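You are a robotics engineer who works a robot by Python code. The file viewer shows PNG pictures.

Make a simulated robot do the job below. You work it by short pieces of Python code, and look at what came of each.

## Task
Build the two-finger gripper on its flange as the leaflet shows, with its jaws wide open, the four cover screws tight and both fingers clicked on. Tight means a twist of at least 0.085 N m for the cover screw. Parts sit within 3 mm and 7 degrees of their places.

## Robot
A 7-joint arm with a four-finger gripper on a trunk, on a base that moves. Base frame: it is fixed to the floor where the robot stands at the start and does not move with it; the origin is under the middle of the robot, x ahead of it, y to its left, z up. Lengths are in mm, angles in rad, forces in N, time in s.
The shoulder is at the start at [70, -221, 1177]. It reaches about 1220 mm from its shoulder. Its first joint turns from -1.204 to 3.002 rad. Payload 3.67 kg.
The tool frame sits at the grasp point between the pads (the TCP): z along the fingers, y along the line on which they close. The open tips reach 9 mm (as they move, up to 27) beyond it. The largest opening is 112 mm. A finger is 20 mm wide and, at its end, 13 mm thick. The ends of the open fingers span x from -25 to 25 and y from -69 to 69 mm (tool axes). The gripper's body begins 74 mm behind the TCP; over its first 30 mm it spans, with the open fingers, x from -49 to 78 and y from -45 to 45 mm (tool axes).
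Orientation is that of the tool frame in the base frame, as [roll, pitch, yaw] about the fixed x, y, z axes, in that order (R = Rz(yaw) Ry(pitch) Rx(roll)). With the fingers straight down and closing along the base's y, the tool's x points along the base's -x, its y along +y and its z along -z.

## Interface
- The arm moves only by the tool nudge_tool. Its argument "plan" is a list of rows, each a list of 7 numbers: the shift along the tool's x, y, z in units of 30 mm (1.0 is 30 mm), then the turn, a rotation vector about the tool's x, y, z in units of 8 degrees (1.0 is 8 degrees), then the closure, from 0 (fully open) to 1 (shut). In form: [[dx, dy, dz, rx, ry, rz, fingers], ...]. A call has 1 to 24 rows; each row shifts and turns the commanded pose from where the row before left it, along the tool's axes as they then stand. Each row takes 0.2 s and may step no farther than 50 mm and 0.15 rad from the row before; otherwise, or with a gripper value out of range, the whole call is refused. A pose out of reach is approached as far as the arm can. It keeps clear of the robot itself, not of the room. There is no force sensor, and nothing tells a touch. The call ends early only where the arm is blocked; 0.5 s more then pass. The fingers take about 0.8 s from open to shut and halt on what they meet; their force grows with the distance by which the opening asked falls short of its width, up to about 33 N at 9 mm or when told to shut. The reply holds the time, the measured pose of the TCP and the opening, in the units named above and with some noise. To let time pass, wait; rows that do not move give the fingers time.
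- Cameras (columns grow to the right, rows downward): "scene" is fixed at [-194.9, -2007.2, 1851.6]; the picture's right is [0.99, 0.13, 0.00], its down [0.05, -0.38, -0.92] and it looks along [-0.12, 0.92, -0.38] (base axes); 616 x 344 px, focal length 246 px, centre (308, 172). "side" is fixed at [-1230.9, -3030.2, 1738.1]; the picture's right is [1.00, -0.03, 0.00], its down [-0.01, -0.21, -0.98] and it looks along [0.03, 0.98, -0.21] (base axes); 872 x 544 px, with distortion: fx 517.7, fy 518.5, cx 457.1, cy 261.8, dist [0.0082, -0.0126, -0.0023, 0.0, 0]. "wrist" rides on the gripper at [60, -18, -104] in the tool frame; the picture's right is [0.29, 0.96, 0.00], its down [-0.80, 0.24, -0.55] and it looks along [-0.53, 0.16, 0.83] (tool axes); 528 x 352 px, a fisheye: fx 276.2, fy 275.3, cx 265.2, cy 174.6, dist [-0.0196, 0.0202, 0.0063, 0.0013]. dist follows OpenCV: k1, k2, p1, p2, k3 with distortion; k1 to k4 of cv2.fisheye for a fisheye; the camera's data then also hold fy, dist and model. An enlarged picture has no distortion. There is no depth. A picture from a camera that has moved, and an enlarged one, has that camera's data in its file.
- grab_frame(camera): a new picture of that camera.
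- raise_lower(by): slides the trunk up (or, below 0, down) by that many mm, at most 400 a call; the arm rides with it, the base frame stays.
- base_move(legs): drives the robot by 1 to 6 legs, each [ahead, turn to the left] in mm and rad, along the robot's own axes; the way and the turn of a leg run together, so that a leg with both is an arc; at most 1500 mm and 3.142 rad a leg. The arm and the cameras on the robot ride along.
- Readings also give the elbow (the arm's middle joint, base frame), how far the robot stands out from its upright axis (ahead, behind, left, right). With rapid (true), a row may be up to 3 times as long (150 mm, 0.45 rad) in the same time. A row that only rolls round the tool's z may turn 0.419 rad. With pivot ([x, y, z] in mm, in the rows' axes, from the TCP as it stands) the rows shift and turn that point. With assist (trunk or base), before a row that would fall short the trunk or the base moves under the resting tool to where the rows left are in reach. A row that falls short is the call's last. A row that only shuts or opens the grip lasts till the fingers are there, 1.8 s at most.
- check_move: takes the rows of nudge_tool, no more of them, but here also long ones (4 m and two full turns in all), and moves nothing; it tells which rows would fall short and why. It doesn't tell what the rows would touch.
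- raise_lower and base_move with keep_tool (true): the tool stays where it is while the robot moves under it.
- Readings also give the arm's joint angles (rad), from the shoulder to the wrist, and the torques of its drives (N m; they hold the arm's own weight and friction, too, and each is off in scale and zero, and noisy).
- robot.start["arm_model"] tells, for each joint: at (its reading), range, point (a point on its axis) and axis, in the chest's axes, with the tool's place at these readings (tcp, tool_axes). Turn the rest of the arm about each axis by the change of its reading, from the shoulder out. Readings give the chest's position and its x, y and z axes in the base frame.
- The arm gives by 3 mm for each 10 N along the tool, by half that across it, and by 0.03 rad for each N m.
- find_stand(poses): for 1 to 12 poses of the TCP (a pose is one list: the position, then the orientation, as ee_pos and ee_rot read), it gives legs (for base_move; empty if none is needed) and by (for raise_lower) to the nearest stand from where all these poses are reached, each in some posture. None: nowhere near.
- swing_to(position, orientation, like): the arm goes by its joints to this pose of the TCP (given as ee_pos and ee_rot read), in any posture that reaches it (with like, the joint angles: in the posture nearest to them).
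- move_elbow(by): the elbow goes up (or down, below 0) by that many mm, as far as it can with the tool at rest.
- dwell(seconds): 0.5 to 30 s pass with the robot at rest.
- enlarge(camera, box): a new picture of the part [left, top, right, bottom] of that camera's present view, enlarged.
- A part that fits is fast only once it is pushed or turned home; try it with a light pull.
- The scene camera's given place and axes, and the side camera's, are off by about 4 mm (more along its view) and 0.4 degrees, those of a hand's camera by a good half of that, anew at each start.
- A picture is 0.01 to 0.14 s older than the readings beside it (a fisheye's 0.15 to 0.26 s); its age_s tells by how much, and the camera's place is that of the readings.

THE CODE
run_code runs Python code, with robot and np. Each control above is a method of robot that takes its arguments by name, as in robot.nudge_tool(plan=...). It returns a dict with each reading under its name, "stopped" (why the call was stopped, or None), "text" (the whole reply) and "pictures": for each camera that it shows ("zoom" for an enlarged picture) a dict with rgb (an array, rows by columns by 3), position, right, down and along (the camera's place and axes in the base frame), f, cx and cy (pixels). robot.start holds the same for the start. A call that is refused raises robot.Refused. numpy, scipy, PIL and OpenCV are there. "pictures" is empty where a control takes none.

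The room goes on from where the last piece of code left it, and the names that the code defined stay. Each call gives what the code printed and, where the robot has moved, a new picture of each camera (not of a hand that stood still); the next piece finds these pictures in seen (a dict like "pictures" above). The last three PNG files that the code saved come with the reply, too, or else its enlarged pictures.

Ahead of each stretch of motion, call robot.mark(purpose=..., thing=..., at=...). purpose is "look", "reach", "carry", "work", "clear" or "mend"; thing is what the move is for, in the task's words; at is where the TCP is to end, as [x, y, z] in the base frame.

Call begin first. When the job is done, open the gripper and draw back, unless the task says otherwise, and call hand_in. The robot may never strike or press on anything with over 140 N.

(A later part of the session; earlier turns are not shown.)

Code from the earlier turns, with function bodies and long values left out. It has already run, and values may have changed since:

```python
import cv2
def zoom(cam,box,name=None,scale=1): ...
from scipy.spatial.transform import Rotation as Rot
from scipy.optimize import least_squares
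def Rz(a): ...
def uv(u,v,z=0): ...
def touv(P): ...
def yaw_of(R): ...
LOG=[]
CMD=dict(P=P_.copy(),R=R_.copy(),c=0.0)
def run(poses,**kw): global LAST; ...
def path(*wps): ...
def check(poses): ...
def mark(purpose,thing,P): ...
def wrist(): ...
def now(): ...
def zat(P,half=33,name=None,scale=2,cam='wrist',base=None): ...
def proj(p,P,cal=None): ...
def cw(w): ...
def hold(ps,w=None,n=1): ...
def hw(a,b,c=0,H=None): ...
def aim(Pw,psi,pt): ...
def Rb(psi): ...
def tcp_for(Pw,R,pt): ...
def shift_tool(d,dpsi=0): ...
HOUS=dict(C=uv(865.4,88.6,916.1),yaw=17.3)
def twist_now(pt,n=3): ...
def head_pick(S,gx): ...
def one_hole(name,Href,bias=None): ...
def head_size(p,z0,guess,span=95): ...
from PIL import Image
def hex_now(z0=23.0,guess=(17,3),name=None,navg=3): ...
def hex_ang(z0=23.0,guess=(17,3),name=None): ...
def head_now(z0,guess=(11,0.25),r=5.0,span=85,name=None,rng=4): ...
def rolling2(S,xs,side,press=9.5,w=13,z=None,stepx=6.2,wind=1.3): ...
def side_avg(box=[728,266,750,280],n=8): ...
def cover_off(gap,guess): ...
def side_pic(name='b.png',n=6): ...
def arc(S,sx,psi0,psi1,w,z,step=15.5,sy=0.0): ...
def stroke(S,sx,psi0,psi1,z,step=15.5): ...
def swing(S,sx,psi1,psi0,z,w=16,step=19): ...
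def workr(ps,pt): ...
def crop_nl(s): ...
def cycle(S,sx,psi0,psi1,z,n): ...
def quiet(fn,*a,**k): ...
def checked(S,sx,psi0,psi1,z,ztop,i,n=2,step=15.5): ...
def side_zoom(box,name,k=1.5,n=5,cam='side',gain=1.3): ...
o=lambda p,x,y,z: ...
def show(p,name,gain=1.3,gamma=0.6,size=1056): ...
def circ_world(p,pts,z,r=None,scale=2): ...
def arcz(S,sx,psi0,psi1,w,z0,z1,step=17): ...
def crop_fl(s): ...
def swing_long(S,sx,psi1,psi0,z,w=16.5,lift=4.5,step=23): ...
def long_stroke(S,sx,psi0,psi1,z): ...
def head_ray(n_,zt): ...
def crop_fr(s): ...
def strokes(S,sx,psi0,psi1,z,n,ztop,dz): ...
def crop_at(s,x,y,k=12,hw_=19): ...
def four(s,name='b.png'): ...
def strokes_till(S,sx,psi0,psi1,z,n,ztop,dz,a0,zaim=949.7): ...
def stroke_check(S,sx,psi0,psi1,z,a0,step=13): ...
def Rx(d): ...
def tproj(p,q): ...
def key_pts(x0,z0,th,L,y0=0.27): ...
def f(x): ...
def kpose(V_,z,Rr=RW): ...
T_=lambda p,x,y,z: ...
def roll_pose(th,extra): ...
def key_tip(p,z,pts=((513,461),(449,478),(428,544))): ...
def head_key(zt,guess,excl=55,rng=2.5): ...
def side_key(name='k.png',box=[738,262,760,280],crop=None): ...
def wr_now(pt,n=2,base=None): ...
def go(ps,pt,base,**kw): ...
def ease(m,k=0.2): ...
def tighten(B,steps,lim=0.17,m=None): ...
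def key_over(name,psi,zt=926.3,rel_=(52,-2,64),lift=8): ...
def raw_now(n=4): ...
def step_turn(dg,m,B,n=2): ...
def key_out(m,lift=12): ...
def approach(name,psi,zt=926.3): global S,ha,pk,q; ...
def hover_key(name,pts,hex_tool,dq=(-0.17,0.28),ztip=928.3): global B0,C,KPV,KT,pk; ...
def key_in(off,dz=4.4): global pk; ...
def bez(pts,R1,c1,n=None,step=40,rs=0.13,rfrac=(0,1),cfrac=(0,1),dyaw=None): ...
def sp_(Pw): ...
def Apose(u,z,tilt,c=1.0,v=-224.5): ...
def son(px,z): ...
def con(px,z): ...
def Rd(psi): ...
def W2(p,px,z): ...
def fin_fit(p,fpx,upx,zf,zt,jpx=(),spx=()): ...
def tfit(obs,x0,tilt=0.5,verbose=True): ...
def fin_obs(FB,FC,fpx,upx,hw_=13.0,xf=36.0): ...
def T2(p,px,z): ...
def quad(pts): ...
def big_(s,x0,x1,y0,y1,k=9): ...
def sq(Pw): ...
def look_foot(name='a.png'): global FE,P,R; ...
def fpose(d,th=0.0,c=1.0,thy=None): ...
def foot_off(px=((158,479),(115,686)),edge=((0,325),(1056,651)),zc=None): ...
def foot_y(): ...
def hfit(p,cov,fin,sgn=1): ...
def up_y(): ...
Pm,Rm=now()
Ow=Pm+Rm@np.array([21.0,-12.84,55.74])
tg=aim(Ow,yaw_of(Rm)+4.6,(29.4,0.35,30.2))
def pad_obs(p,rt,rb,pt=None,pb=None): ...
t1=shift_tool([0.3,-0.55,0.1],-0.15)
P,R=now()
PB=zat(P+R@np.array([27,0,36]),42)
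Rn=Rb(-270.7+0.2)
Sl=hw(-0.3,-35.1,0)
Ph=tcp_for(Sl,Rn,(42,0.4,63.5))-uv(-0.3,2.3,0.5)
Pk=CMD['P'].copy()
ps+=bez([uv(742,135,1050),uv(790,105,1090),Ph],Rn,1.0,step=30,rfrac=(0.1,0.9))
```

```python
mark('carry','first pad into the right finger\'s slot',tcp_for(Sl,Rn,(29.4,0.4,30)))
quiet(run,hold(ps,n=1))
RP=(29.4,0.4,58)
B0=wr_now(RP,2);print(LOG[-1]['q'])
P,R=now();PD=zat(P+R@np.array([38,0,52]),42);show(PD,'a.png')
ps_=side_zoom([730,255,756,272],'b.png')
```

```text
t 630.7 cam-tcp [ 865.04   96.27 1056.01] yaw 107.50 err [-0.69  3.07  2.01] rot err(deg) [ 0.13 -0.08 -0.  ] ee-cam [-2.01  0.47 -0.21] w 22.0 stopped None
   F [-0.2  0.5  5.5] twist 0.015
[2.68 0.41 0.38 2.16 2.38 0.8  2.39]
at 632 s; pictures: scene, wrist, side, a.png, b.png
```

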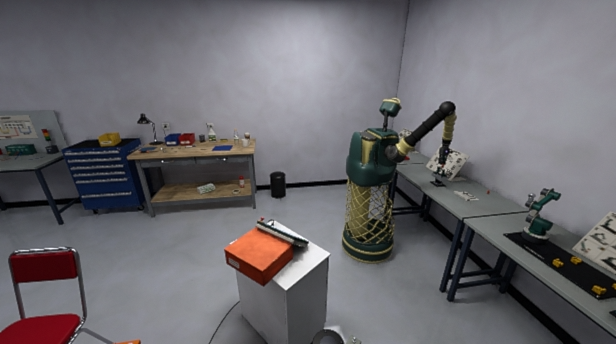

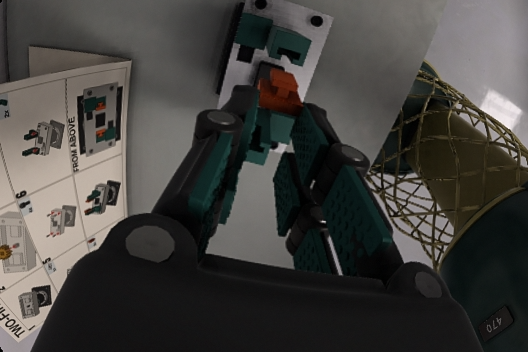

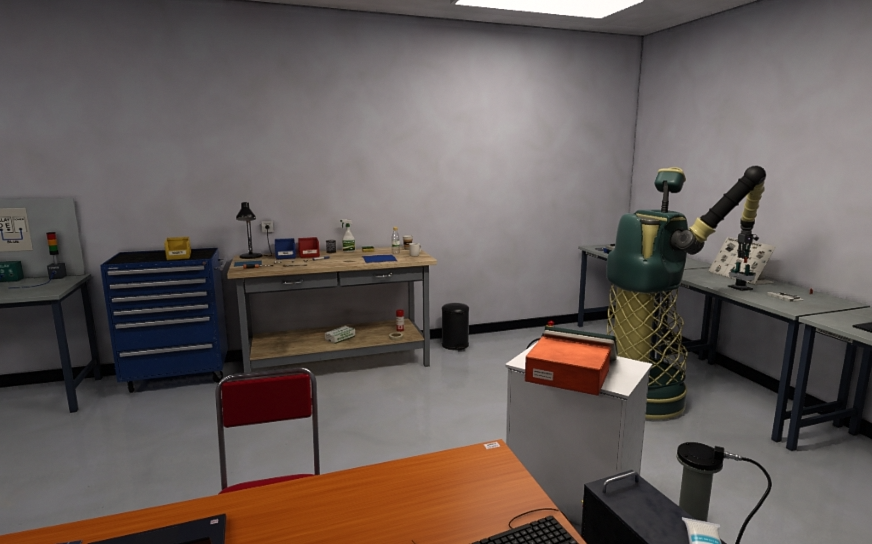

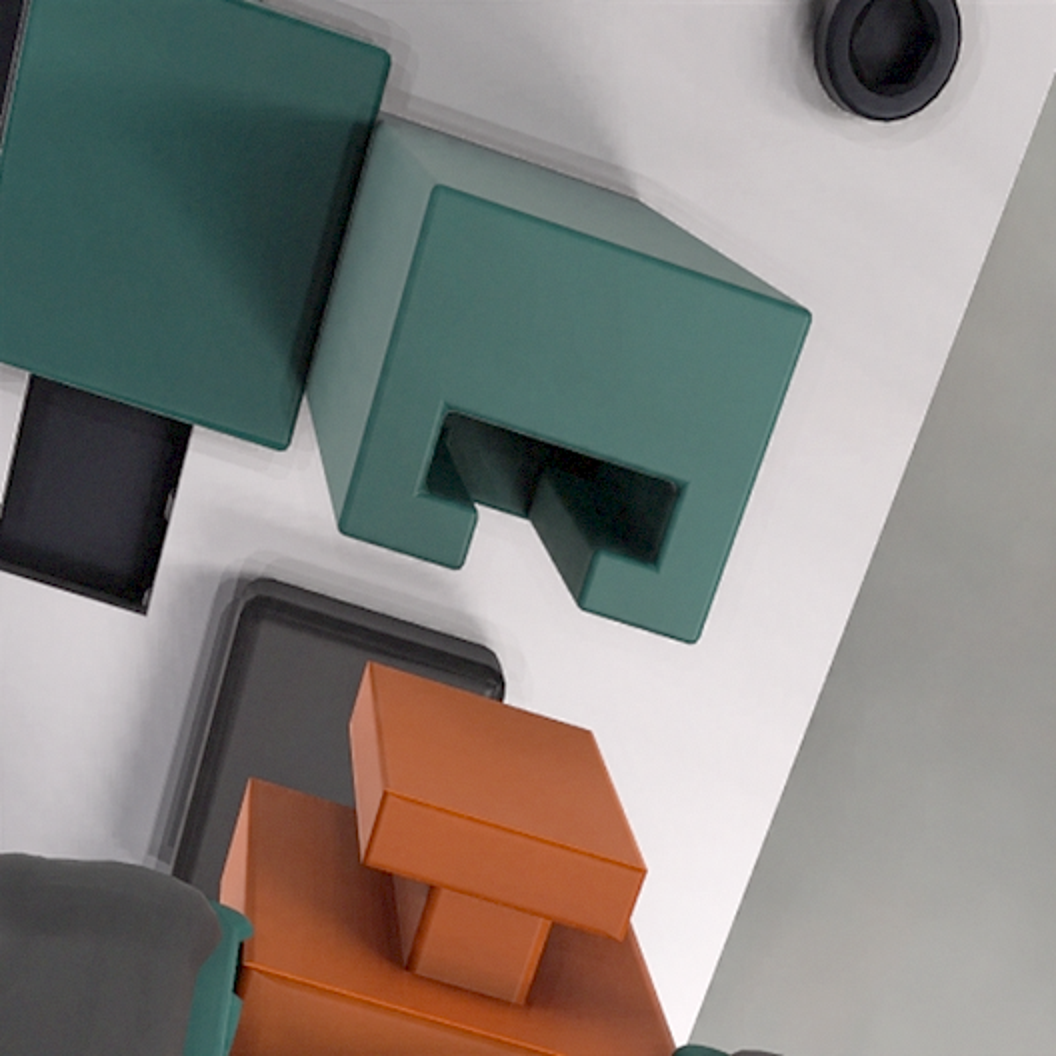

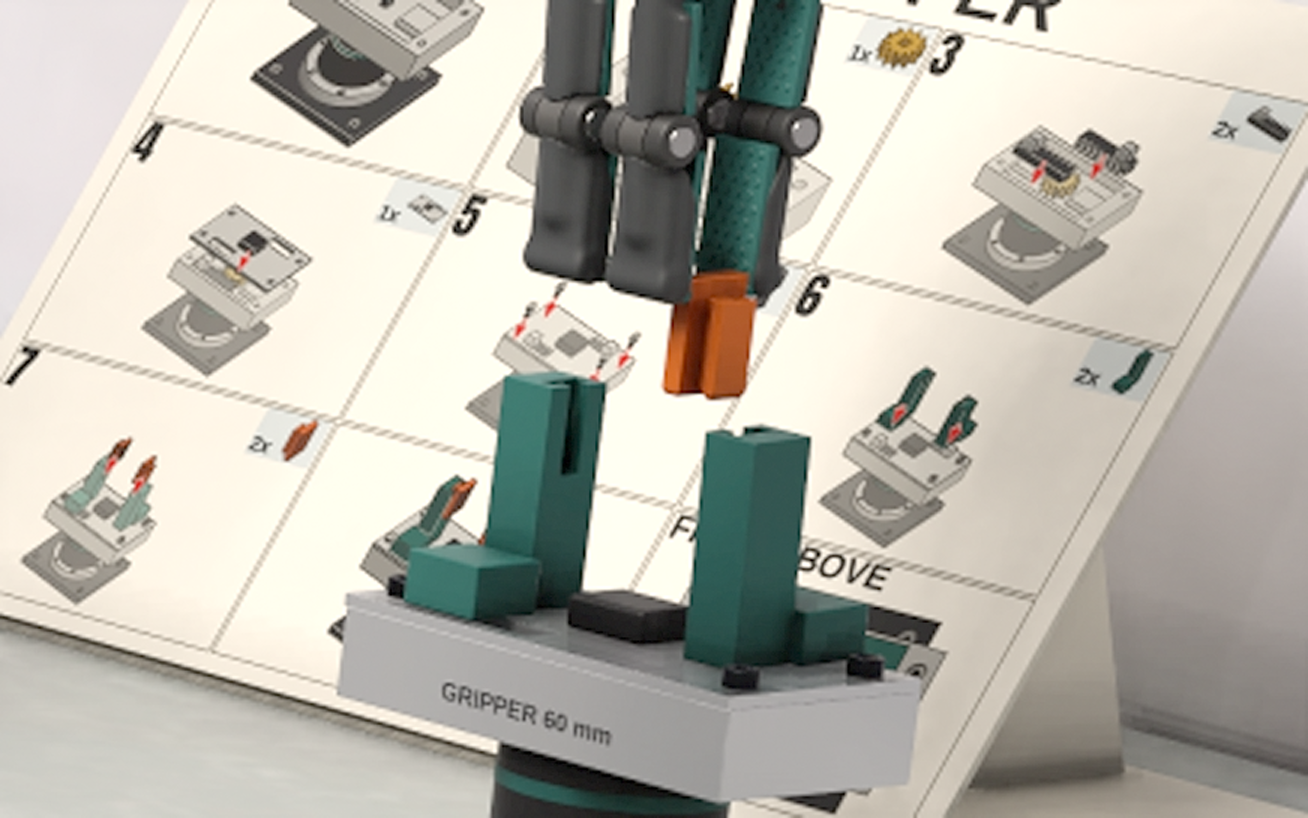

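```python
def slot_obs(p,top,bot=(),sl=()):
    o=[(p,px,(X,Y,0)) for px,(X,Y) in zip(top,((12.3,-11),(12.3,11),(-5.7,11),(-5.7,-11))) if px]
    o+=[(p,px,(12.3,Y,69.6)) for px,Y in zip(bot,(-11,11)) if px]
    o+=[(p,px,(X,Y,0)) for px,(X,Y) in zip(sl,((2.45,-7.3),(2.45,7.3),(-2.45,7.3),(-2.45,-7.3))) if px];return o
xs=tfit(slot_obs(PD,((434,183),(814,314),(698,645),(336,532)),((382,113),(638,197)),((446,407),(685,485),(659,567),(420,494))),(42,0,64),tilt=0.02)
xp=tfit(pad_obs(PD,((386,791),(646,869),(624,941),(362,864)),((371,661),(591,730)),((243,964),None,None,None),(250,778)),(29,0,30),tilt=0.05)
xq=tfit(pad_obs(PB,((429,481),(715,567),(686,643),(405,559)),((413,343),(655,418)),((277,668),(765,809),(716,937),None),(284,467)),(29,0,30),tilt=0.05)
print(P[2]-xs[2])
Image.open('b.png').crop((640,250,840,480)).resize((1000,1150),Image.BICUBIC).save('b.png')
```

```text
origin [41.37  2.12 68.45] rot [ 1.51  0.5  -0.01] res [0.23 0.09 0.07 0.21 0.49 0.51 0.22 0.23 0.13 0.08]
origin [29.79  0.33 28.57] rot [0.07 0.05 0.28] res [0.15 0.09 0.09 0.08 0.14 0.11 0.17 0.14]
origin [29.56  0.4  29.68] rot [-0.03 -0.1   0.26] res [0.12 0.12 0.05 0.07 0.04 0.07 0.12 0.14 0.06 0.14]
987.3590341502678
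at 632 s; pictures: b.png
```

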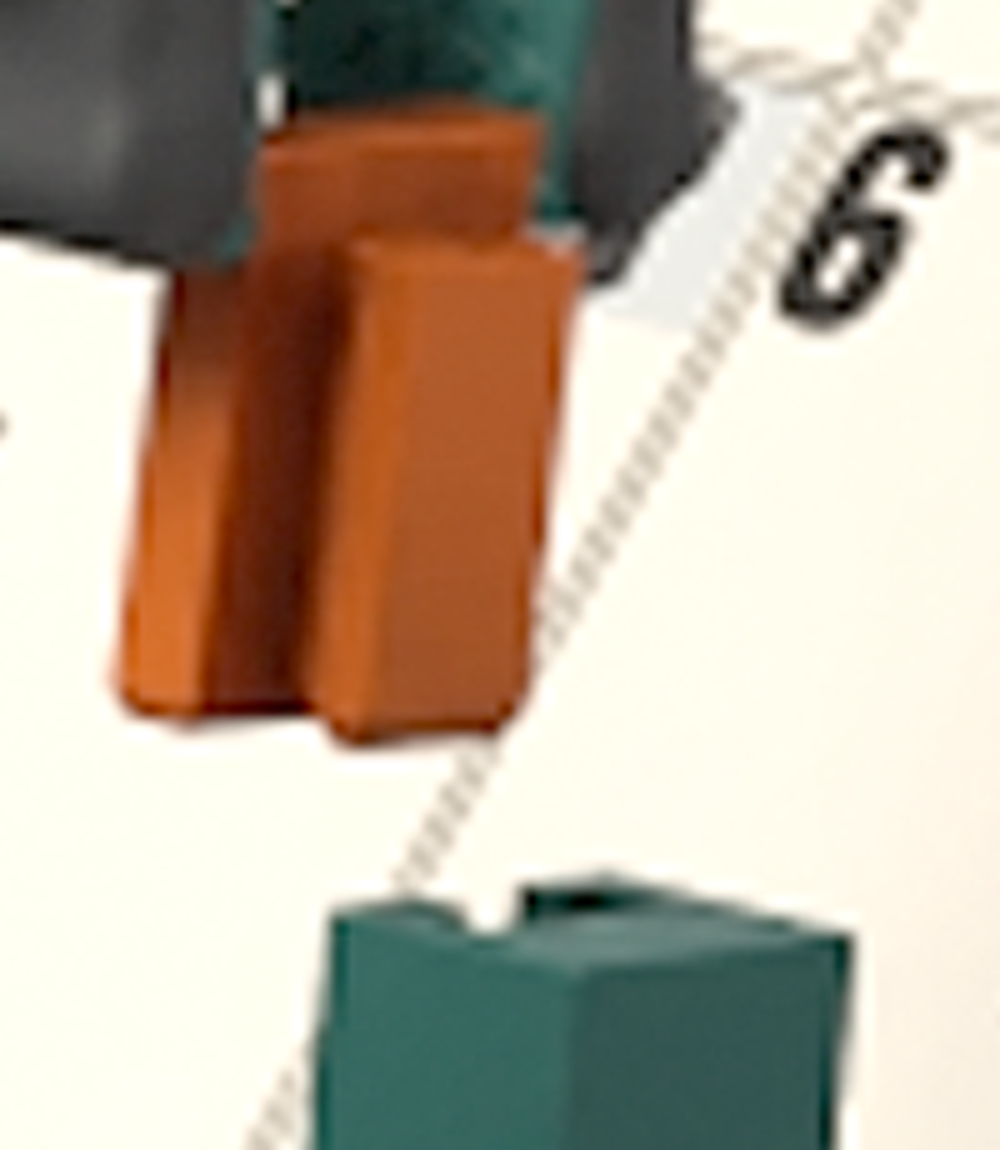

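```python
pw=wrist()
Z1=zoom('wrist',[222,0,342,120]);show(Z1,'a.png')
Z2=zoom('wrist',[222,90,312,180]);show(Z2,'b.png')
zs=[zoom('side',[730,258,756,275]) for _ in range(8)];SZ=zs[0];sm=np.mean([z['rgb'].astype(float) for z in zs],0)
Image.fromarray(cv2.resize(np.clip((sm[150:450,220:640]/255)**0.6*255*1.3,0,255).astype(np.uint8),None,fx=3.5,fy=3.5,interpolation=cv2.INTER_CUBIC)).save('c.png')
```

```text
at 632 s; pictures: a.png, b.png, c.png
```

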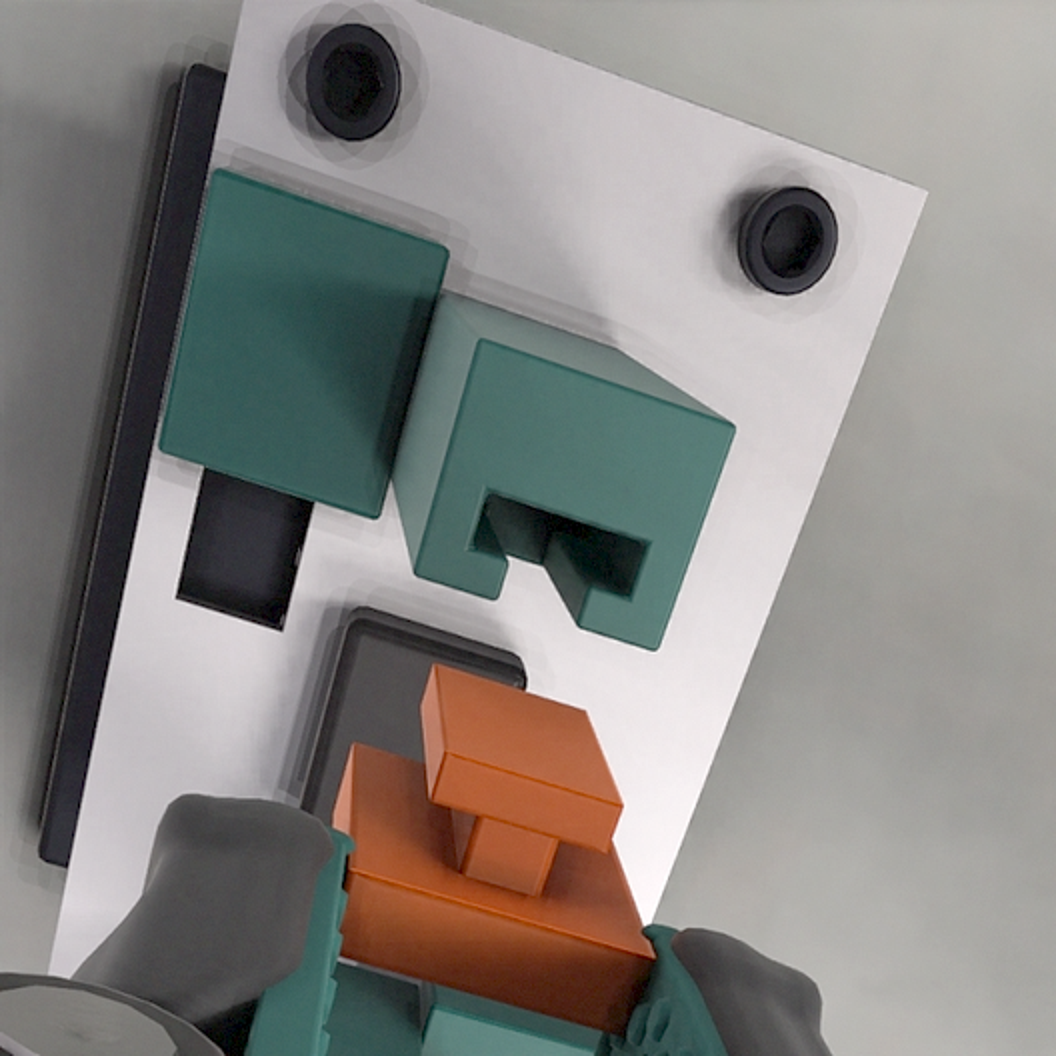

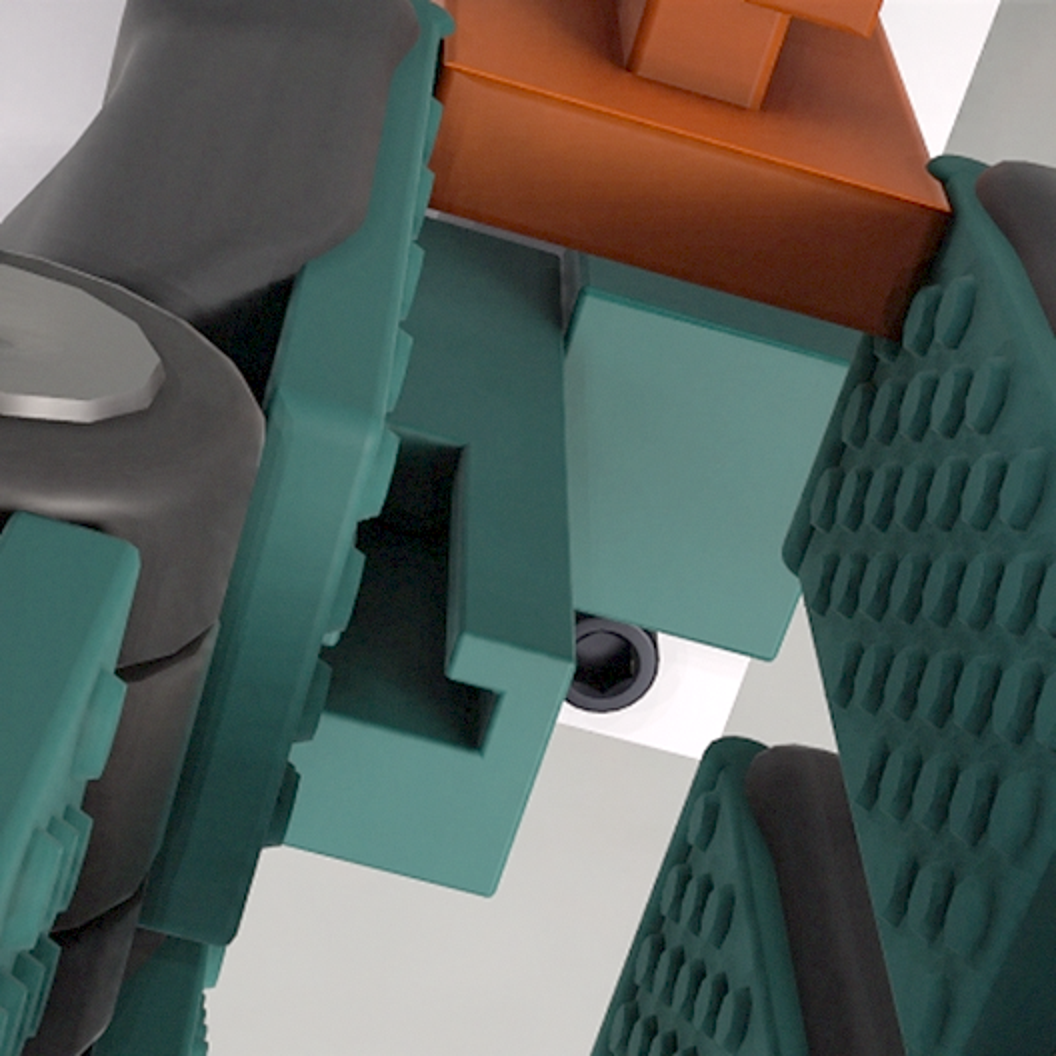

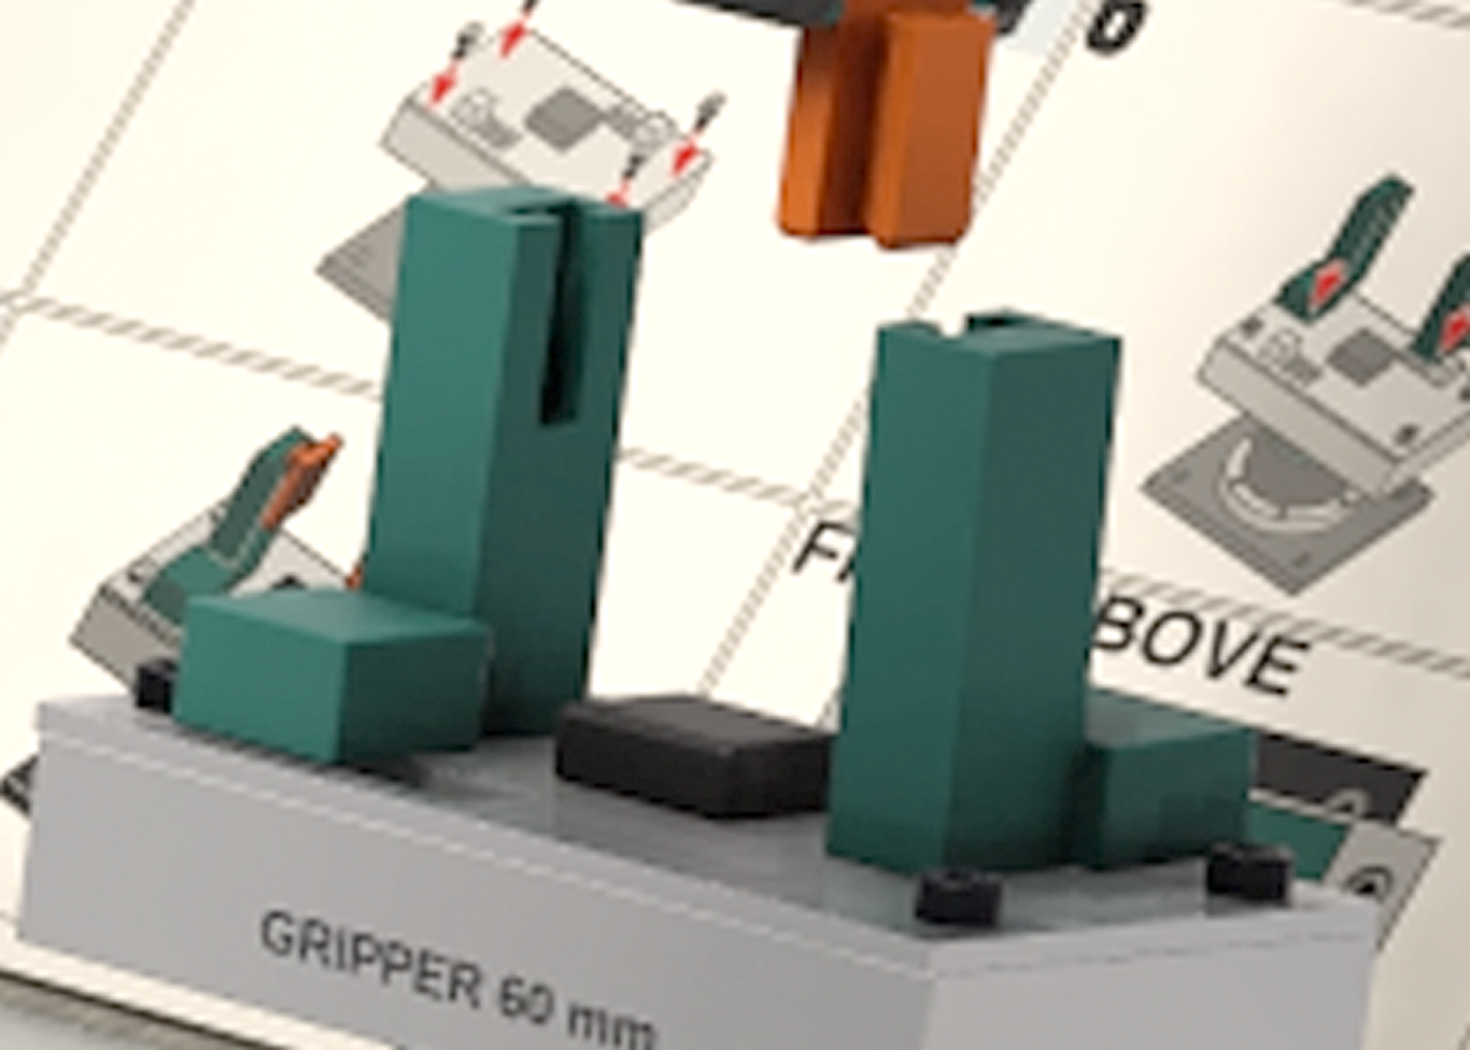

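```python
def edge_slope(y0,y1,xa,xb,sign):
    g=sm[:,:,0];ys=np.arange(y0,y1);xs_=[]
    for y in ys:
        xc=xa+(xb-xa)*(y-y0)/(y1-y0);i0=int(xc)-4;pr=sign*np.diff(g[y,i0:i0+9]);i=np.argmax(pr);lo=max(i-2,0);w=np.clip(pr[lo:i+3],0,None);xs_.append(i0+0.5+(np.arange(lo,lo+len(w))@w)/w.sum())
    s=least_squares(lambda p:p[0]+p[1]*(ys-y0)-xs_,[xa,0],loss='cauchy',f_scale=0.1);return s.x
c2s=lambda x,y:(220+x/3.5,150+y/3.5)
for nm,a_,b_,sg,Pw in (('left L',(405,230),(366,560),-1,hw(-11,47,40)),('left R',(640,240),(589,690),1,hw(11,29,40)),('right L',(877,350),(836,720),-1,hw(-11,-29,40)),('right R',(1118,360),(1090,680),1,hw(11,-47,40))):
    (xa,ya),(xb,yb)=c2s(*a_),c2s(*b_);e=edge_slope(int(ya),int(yb),xa,xb,sg);d=proj(SZ,Pw+[0,0,30])-proj(SZ,Pw-[0,0,30])
    print(nm,'slope %.4f'%-e[1],'upright %.4f'%(-d[0]/d[1]),'lean right deg %.2f'%np.degrees(-e[1]+d[0]/d[1]))
def hfit2(cov,fins):
    def f(x):
        Rh=Rz(HOUS['yaw'])@Rot.from_rotvec(np.radians(x[3:6])).as_matrix();C_=hw(0,0,4)+x[:3];res=[]
        for p,px,X in cov: res+=list((proj(p,C_+Rh@np.array(X,float))-np.array(px)/2)*1000/p['f'])
        pri=list(x[3:5]*5)
        for j,(sgn,fin) in enumerate(fins):
            y=x[6+6*j:12+6*j];Rf_=Rot.from_rotvec(np.radians(y[3:])).as_matrix()
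            for p,px,X in fin: res+=list((proj(p,C_+Rh@(y[:3]+Rf_@np.array([-sgn*X[0],sgn*X[1],X[2]],float)))-np.array(px)/2)*1000/p['f'])
            pri+=[y[3]*.3,y[4]*.3,(y[2]-0.8)*1.5]
        return np.r_[res,pri]
    x0=[0]*6
    for sgn,_ in fins: x0+=[0,38*sgn,1,0,0,0]
    s=least_squares(f,x0);n=len(cov)+sum(len(f_) for _,f_ in fins)
    print('cover',touv(s.x[:3]).round(1),s.x[3:6].round(2),'res',np.hypot(*s.fun[:2*n].reshape(-1,2).T).round(1))
    for j,(sgn,_) in enumerate(fins):
        y=s.x[6+6*j:12+6*j];print(' finger',sgn,'sole',y[:3].round(2),'rot',y[3:].round(2),'top',(y[:3]+Rot.from_rotvec(np.radians(y[3:])).apply([0,0,69.6])).round(2))
    return s.x
x=hfit2([(Z1,(352,82),(24,-61,6)),(Z1,(791,241),(-24,-61,6)),(Z2,(608,667),(-24,61,6)),(Z1,(928,192),(-37.3,-70,0)),(Z1,(176,598),(30.9,-8.1,0)),(Z1,(283,632),(17.55,-8.1,0))],
 [(-1,[(Z1,(214,168),(36,13,15.7)),(Z1,(450,247),(11.3,13,15.7)),(Z1,(379,520),(11.3,-13,15.7)),(Z1,(159,451),(36,-13,15.7)),(Z1,(479,337),(11,9,69.6)),(Z1,(737,424),(-11,9,69.6)),(Z1,(657,652),(-11,-9,69.6)),(Z1,(413,575),(11,-9,69.6)),(Z1,(617,347),(-11,9,0))]),
  (1,[(Z2,(586,288),(11.3,-13,15.7)),(Z2,(773,661),(36,13,15.7)),(Z2,(576,659),(11,-9,69.6)),(Z2,(494,897),(11,9,69.6))])])
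Image.new('RGB',(8,8)).save('a.png')
```

```text
left L slope 0.1187 upright 0.1173 lean right deg 0.08
left R slope 0.1250 upright 0.1193 lean right deg 0.33
right L slope 0.0958 upright 0.1213 lean right deg -1.46
right R slope 0.0971 upright 0.1234 lean right deg -1.50
cover [ 0.1  0.5 -0.5] [ 0.15 -0.03  0.13] res [2.6 1.5 1.1 2.2 1.1 1.7 1.5 0.7 0.1 1.7 0.4 0.1 0.8 0.4 2.6 1.4 1.2 0.6 0.4]
 finger -1 sole [ -0.14 -37.81  -0.51] rot [-0.45 -1.74  0.19] top [ -2.26 -37.26  69.05]
 finger 1 sole [ 0.41 38.57  0.38] rot [-0.13  0.15 -0.77] top [ 0.6  38.73 69.98]
at 632 s; pictures: a.png
```

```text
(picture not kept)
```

```python
RB=np.array([29.52,0.4,57.7])
def move_pt(pt,to,rot=(0,0,0)):
    """commanded pose that takes tool point pt to the place 'to' (present tool frame), turned by rot (deg, tool axes)"""
    Rn=CMD['R']@Rot.from_rotvec(np.radians(rot)).as_matrix()
    return dict(P=CMD['P']+CMD['R']@np.array(to,float)-Rn@np.array(pt,float),R=Rn)
t1=move_pt(RB,(41.28,1.95,64.6),(1.5,0.45,-0.25))
mark('work','first pad into the right finger\'s slot',t1['P']-[0,0,30])
quiet(run,hold(path(dict(P=t1['P'],R=t1['R'],step=6)),n=2))
B0=wr_now(RP,1)
P,R=now();PE=zat(P+R@np.array([33,0,52]),36);show(PE,'a.png')
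side_zoom([730,255,756,272],'b.png');Image.open('b.png').crop((660,290,860,500)).resize((1000,1050),Image.BICUBIC).save('b.png')
```

```text
t 633.0 cam-tcp [ 860.75   84.21 1047.42] yaw 107.49 err [-1.7   2.29  0.56] rot err(deg) [ 0.07  0.18 -0.26] ee-cam [-1.33  0.77 -0.62] w 22.0 stopped None
   F [0.2 0.2 6.3] twist 0.064
at 634 s; pictures: scene, wrist, side, a.png, b.png
```

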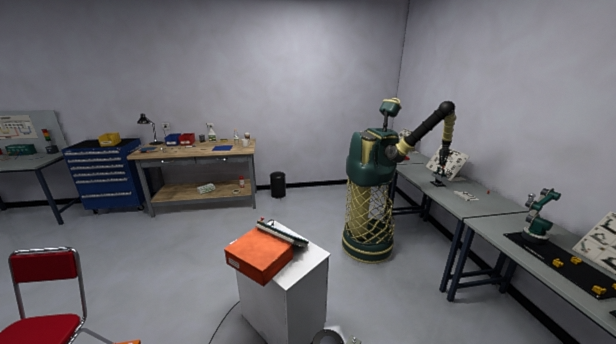

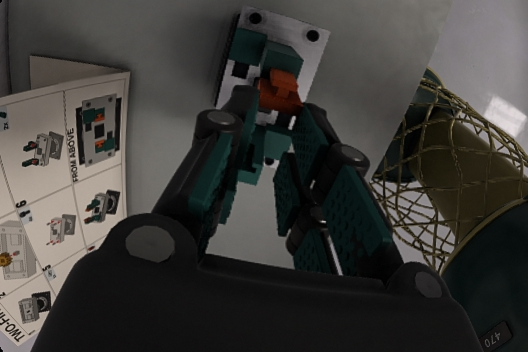

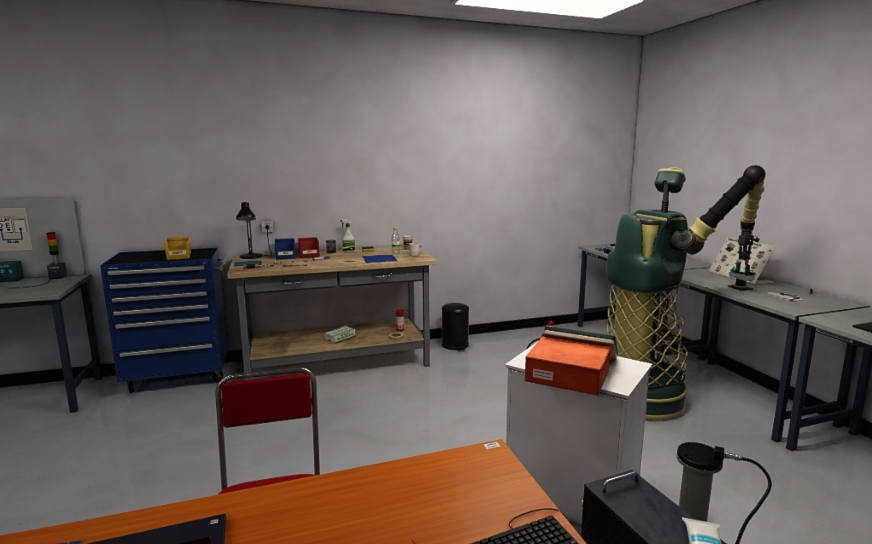

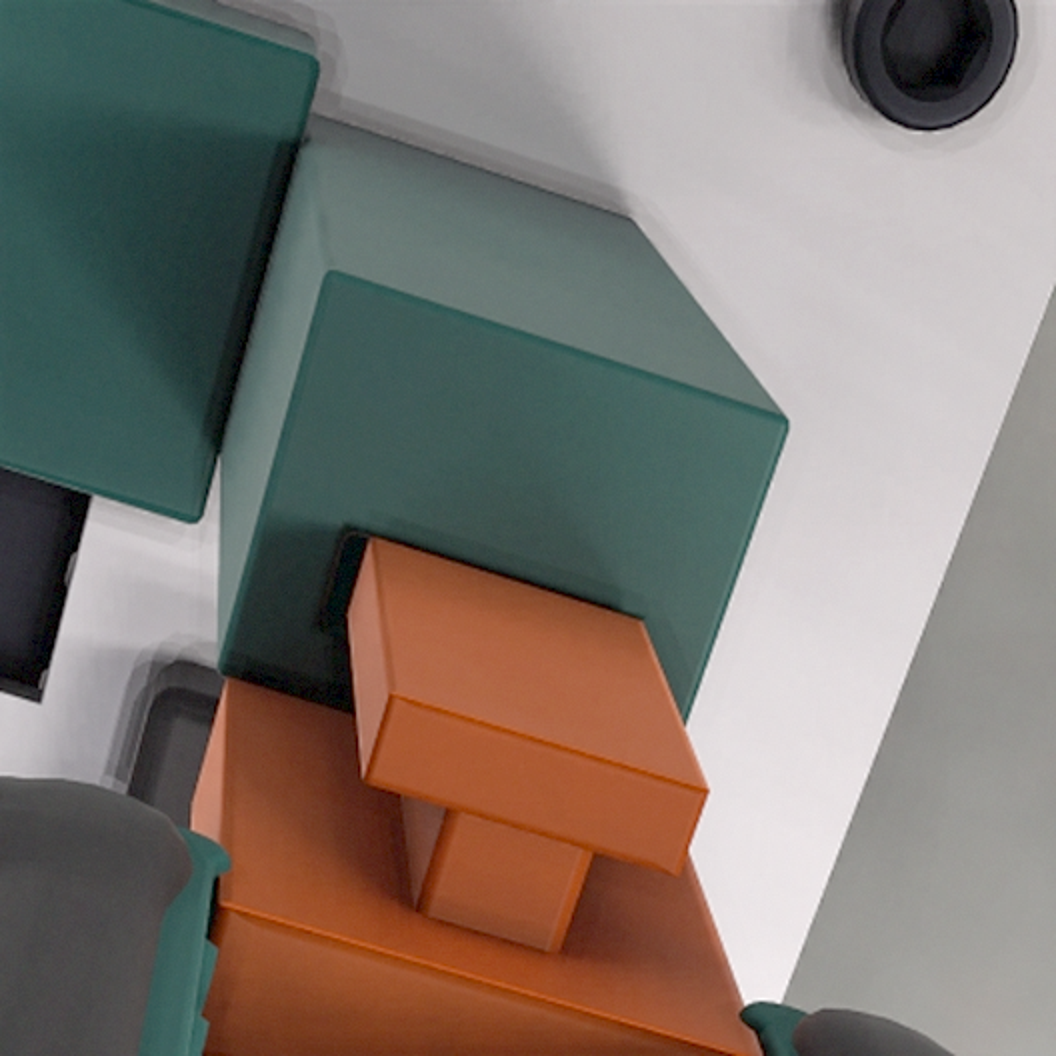

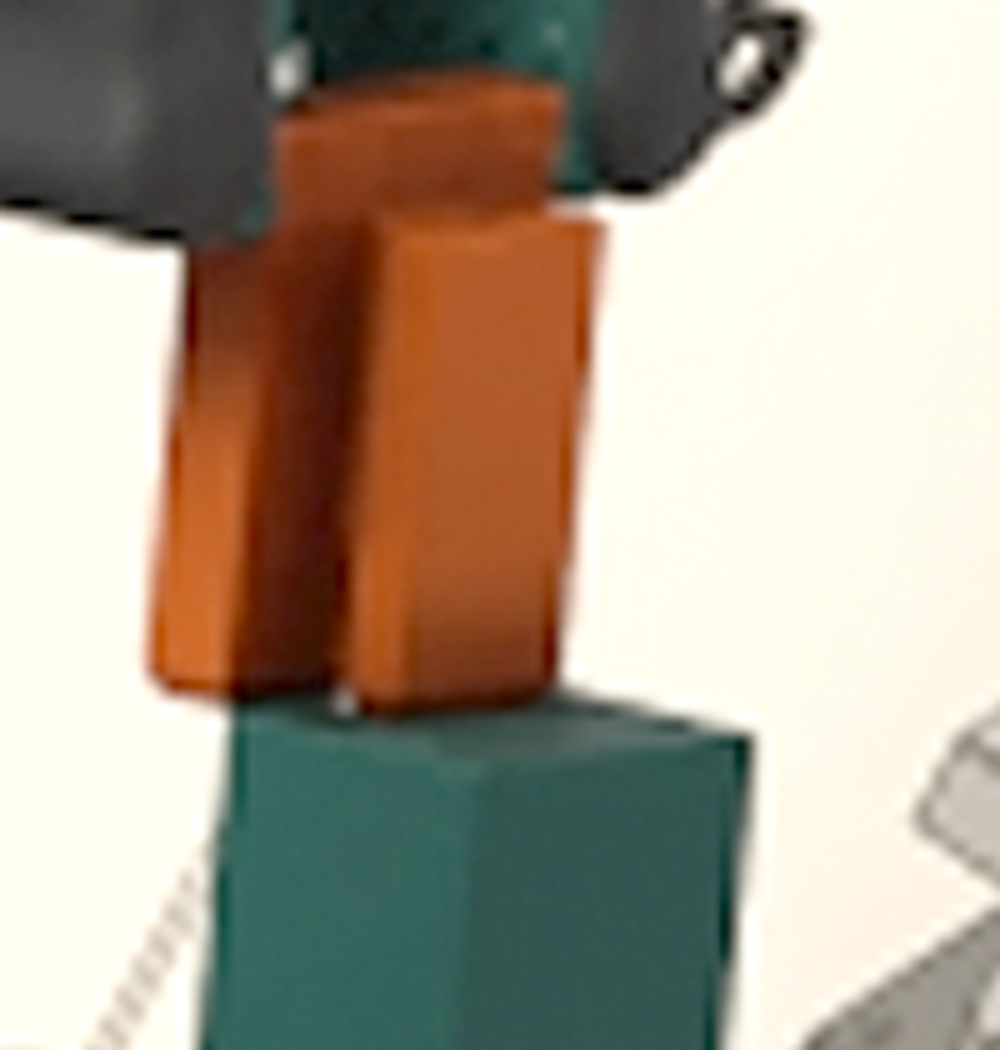

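```python
for zt in (58.2,59.2):
    f_=[T2(PE,px,zt) for px in ((327,268),(792,417),(219,672),(345,530))];r_=[T2(PE,px,57.7) for px in ((370,537),(644,620))]
    sc=np.array([((f_[0][0]+f_[1][0])/2-12.3+f_[2][0]+5.7)/2,(f_[0][1]+f_[1][1])/2]);rc=np.array([(r_[0][0]+r_[1][0])/2-1.75,(r_[0][1]+r_[1][1])/2])
    print(np.round(f_,2).tolist(),np.round(r_,2).tolist(),'slot',sc,'rail',rc,'off',sc-rc)
Image.new('RGB',(8,8)).save('a.png')
```

```text
[[41.44, -11.21, 58.2], [41.45, 10.63, 58.2], [23.62, -11.18, 58.2], [31.26, -7.32, 58.2]] [[31.38, -6.17, 57.7], [31.44, 7.08, 57.7]] slot [29.23 -0.29] rail [29.66  0.45] off [-0.43 -0.75]
[[41.32, -11.16, 59.2], [41.33, 10.82, 59.2], [23.39, -11.13, 59.2], [31.08, -7.24, 59.2]] [[31.38, -6.17, 57.7], [31.44, 7.08, 57.7]] slot [29.06 -0.17] rail [29.66  0.45] off [-0.61 -0.63]
at 634 s; pictures: a.png
```

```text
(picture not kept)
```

```python
Rlev=CMD['R'].copy();PK=RB.copy();Klev=CMD['P']+Rlev@PK
m=go(hold([fpose((-0.8,-0.7,-0.3)),fpose((-0.8,-0.7,0.8)),fpose((-0.8,-0.7,2.2)),fpose((-0.8,-0.7,3.6))],n=2),RP,B0)
P,R=now();PE=zat(P+R@np.array([33,0,52]),36);show(PE,'a.png')
side_zoom([730,255,756,272],'b.png');Image.open('b.png').crop((660,290,860,500)).resize((1000,1050),Image.BICUBIC).save('b.png')
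```

```text
t 634.8 z 1044.7 psi 89.5 w 22.0 F [-0.1 -0.1 -0.7] twist 0.039
at 635 s; pictures: scene, wrist, side, a.png, b.png
```

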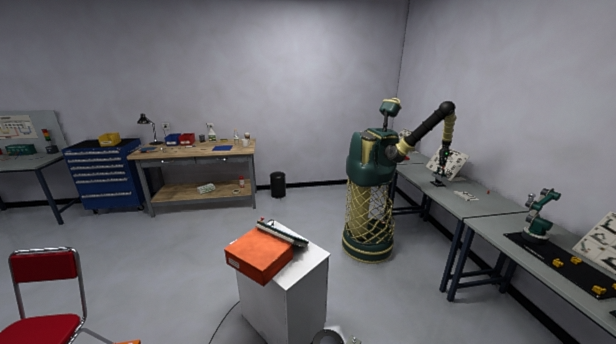

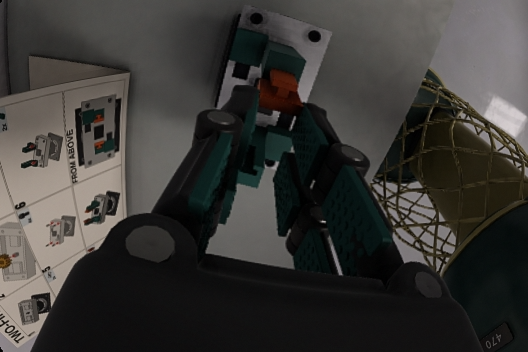

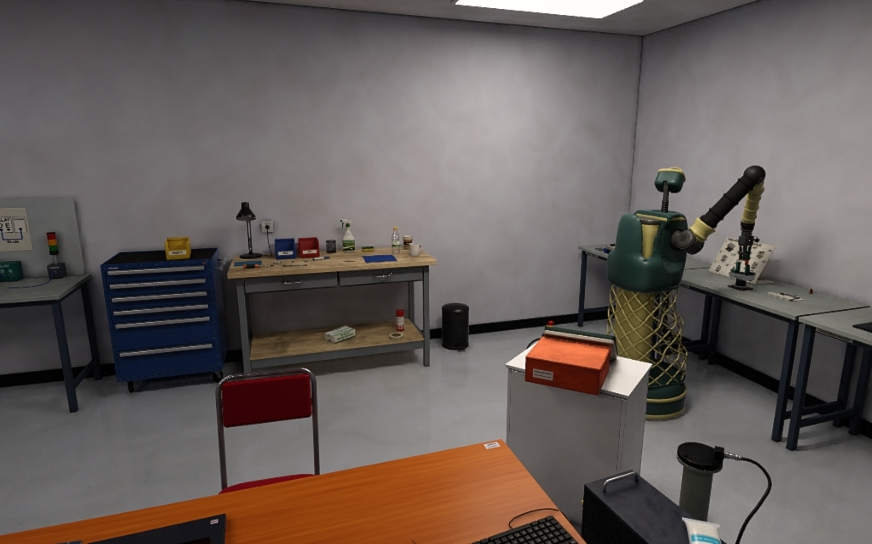

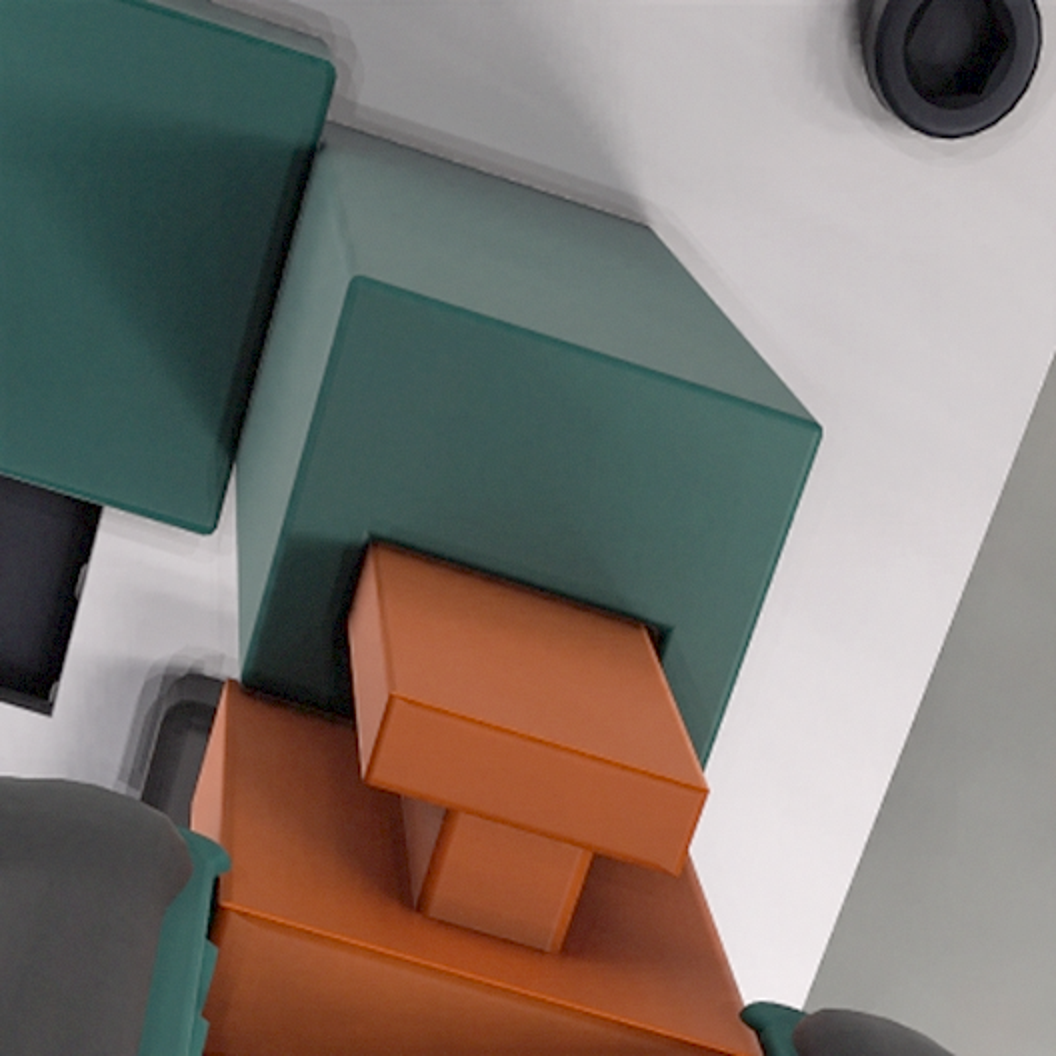

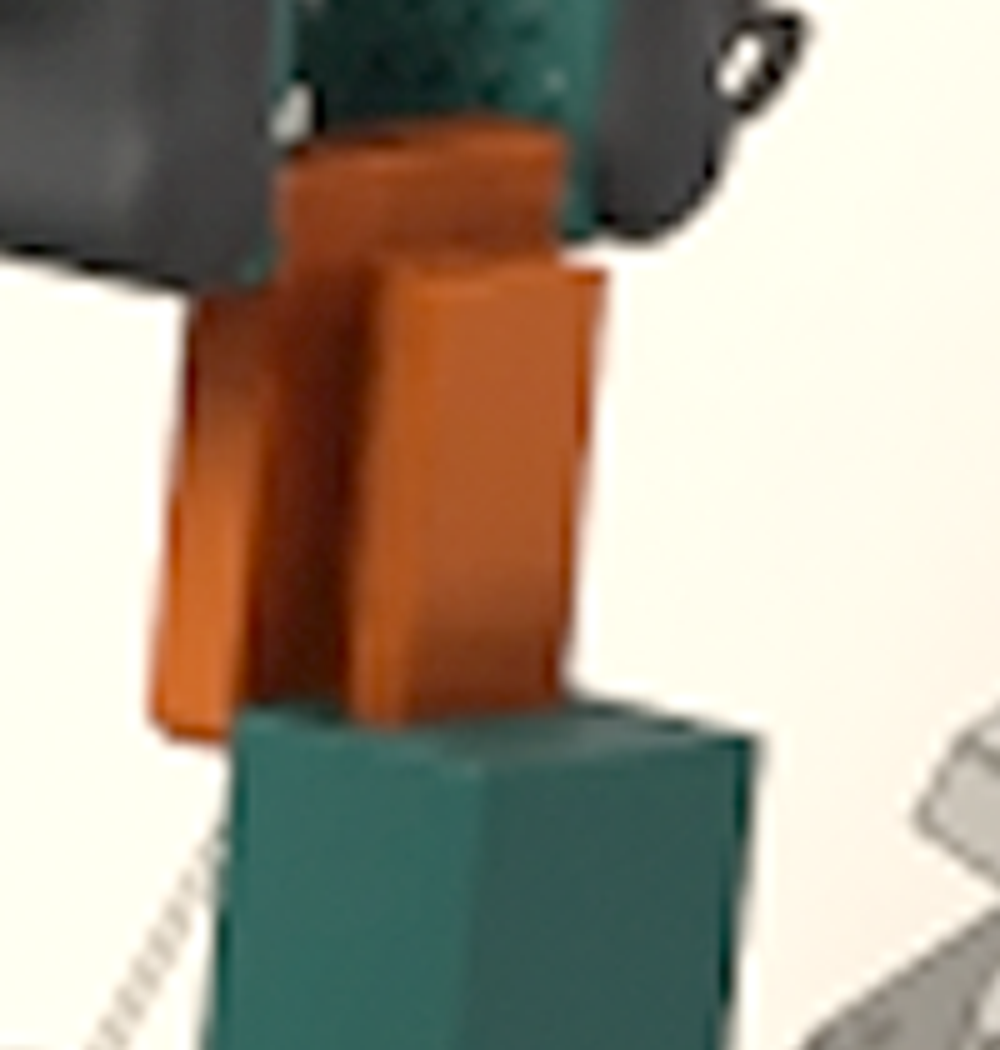

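```python
m=go(hold([fpose((-0.8,-0.7,z_)) for z_ in (6,10,15,20,24,26.5)],n=1),RP,B0)
if m[2]>-4: m=go(hold([fpose((-0.8,-1.0,z_)) for z_ in (28.3,30.0)],n=2),RP,B0)
P,R=now();PE=zat(P+R@np.array([33,0,32]),46);show(PE,'a.png')
side_zoom([730,255,756,272],'b.png');Image.open('b.png').crop((640,330,860,560)).resize((1000,1045),Image.BICUBIC).save('b.png')
```

```text
t 636.3 z 1021.0 psi 89.5 w 22.0 F [ 0.5 -0.2 -1.4] twist 0.037
t 637.2 z 1019.7 psi 89.4 w 22.0 F [ 1.1 -0.7 -7.4] twist -0.018
at 637 s; pictures: scene, wrist, side, a.png, b.png
```

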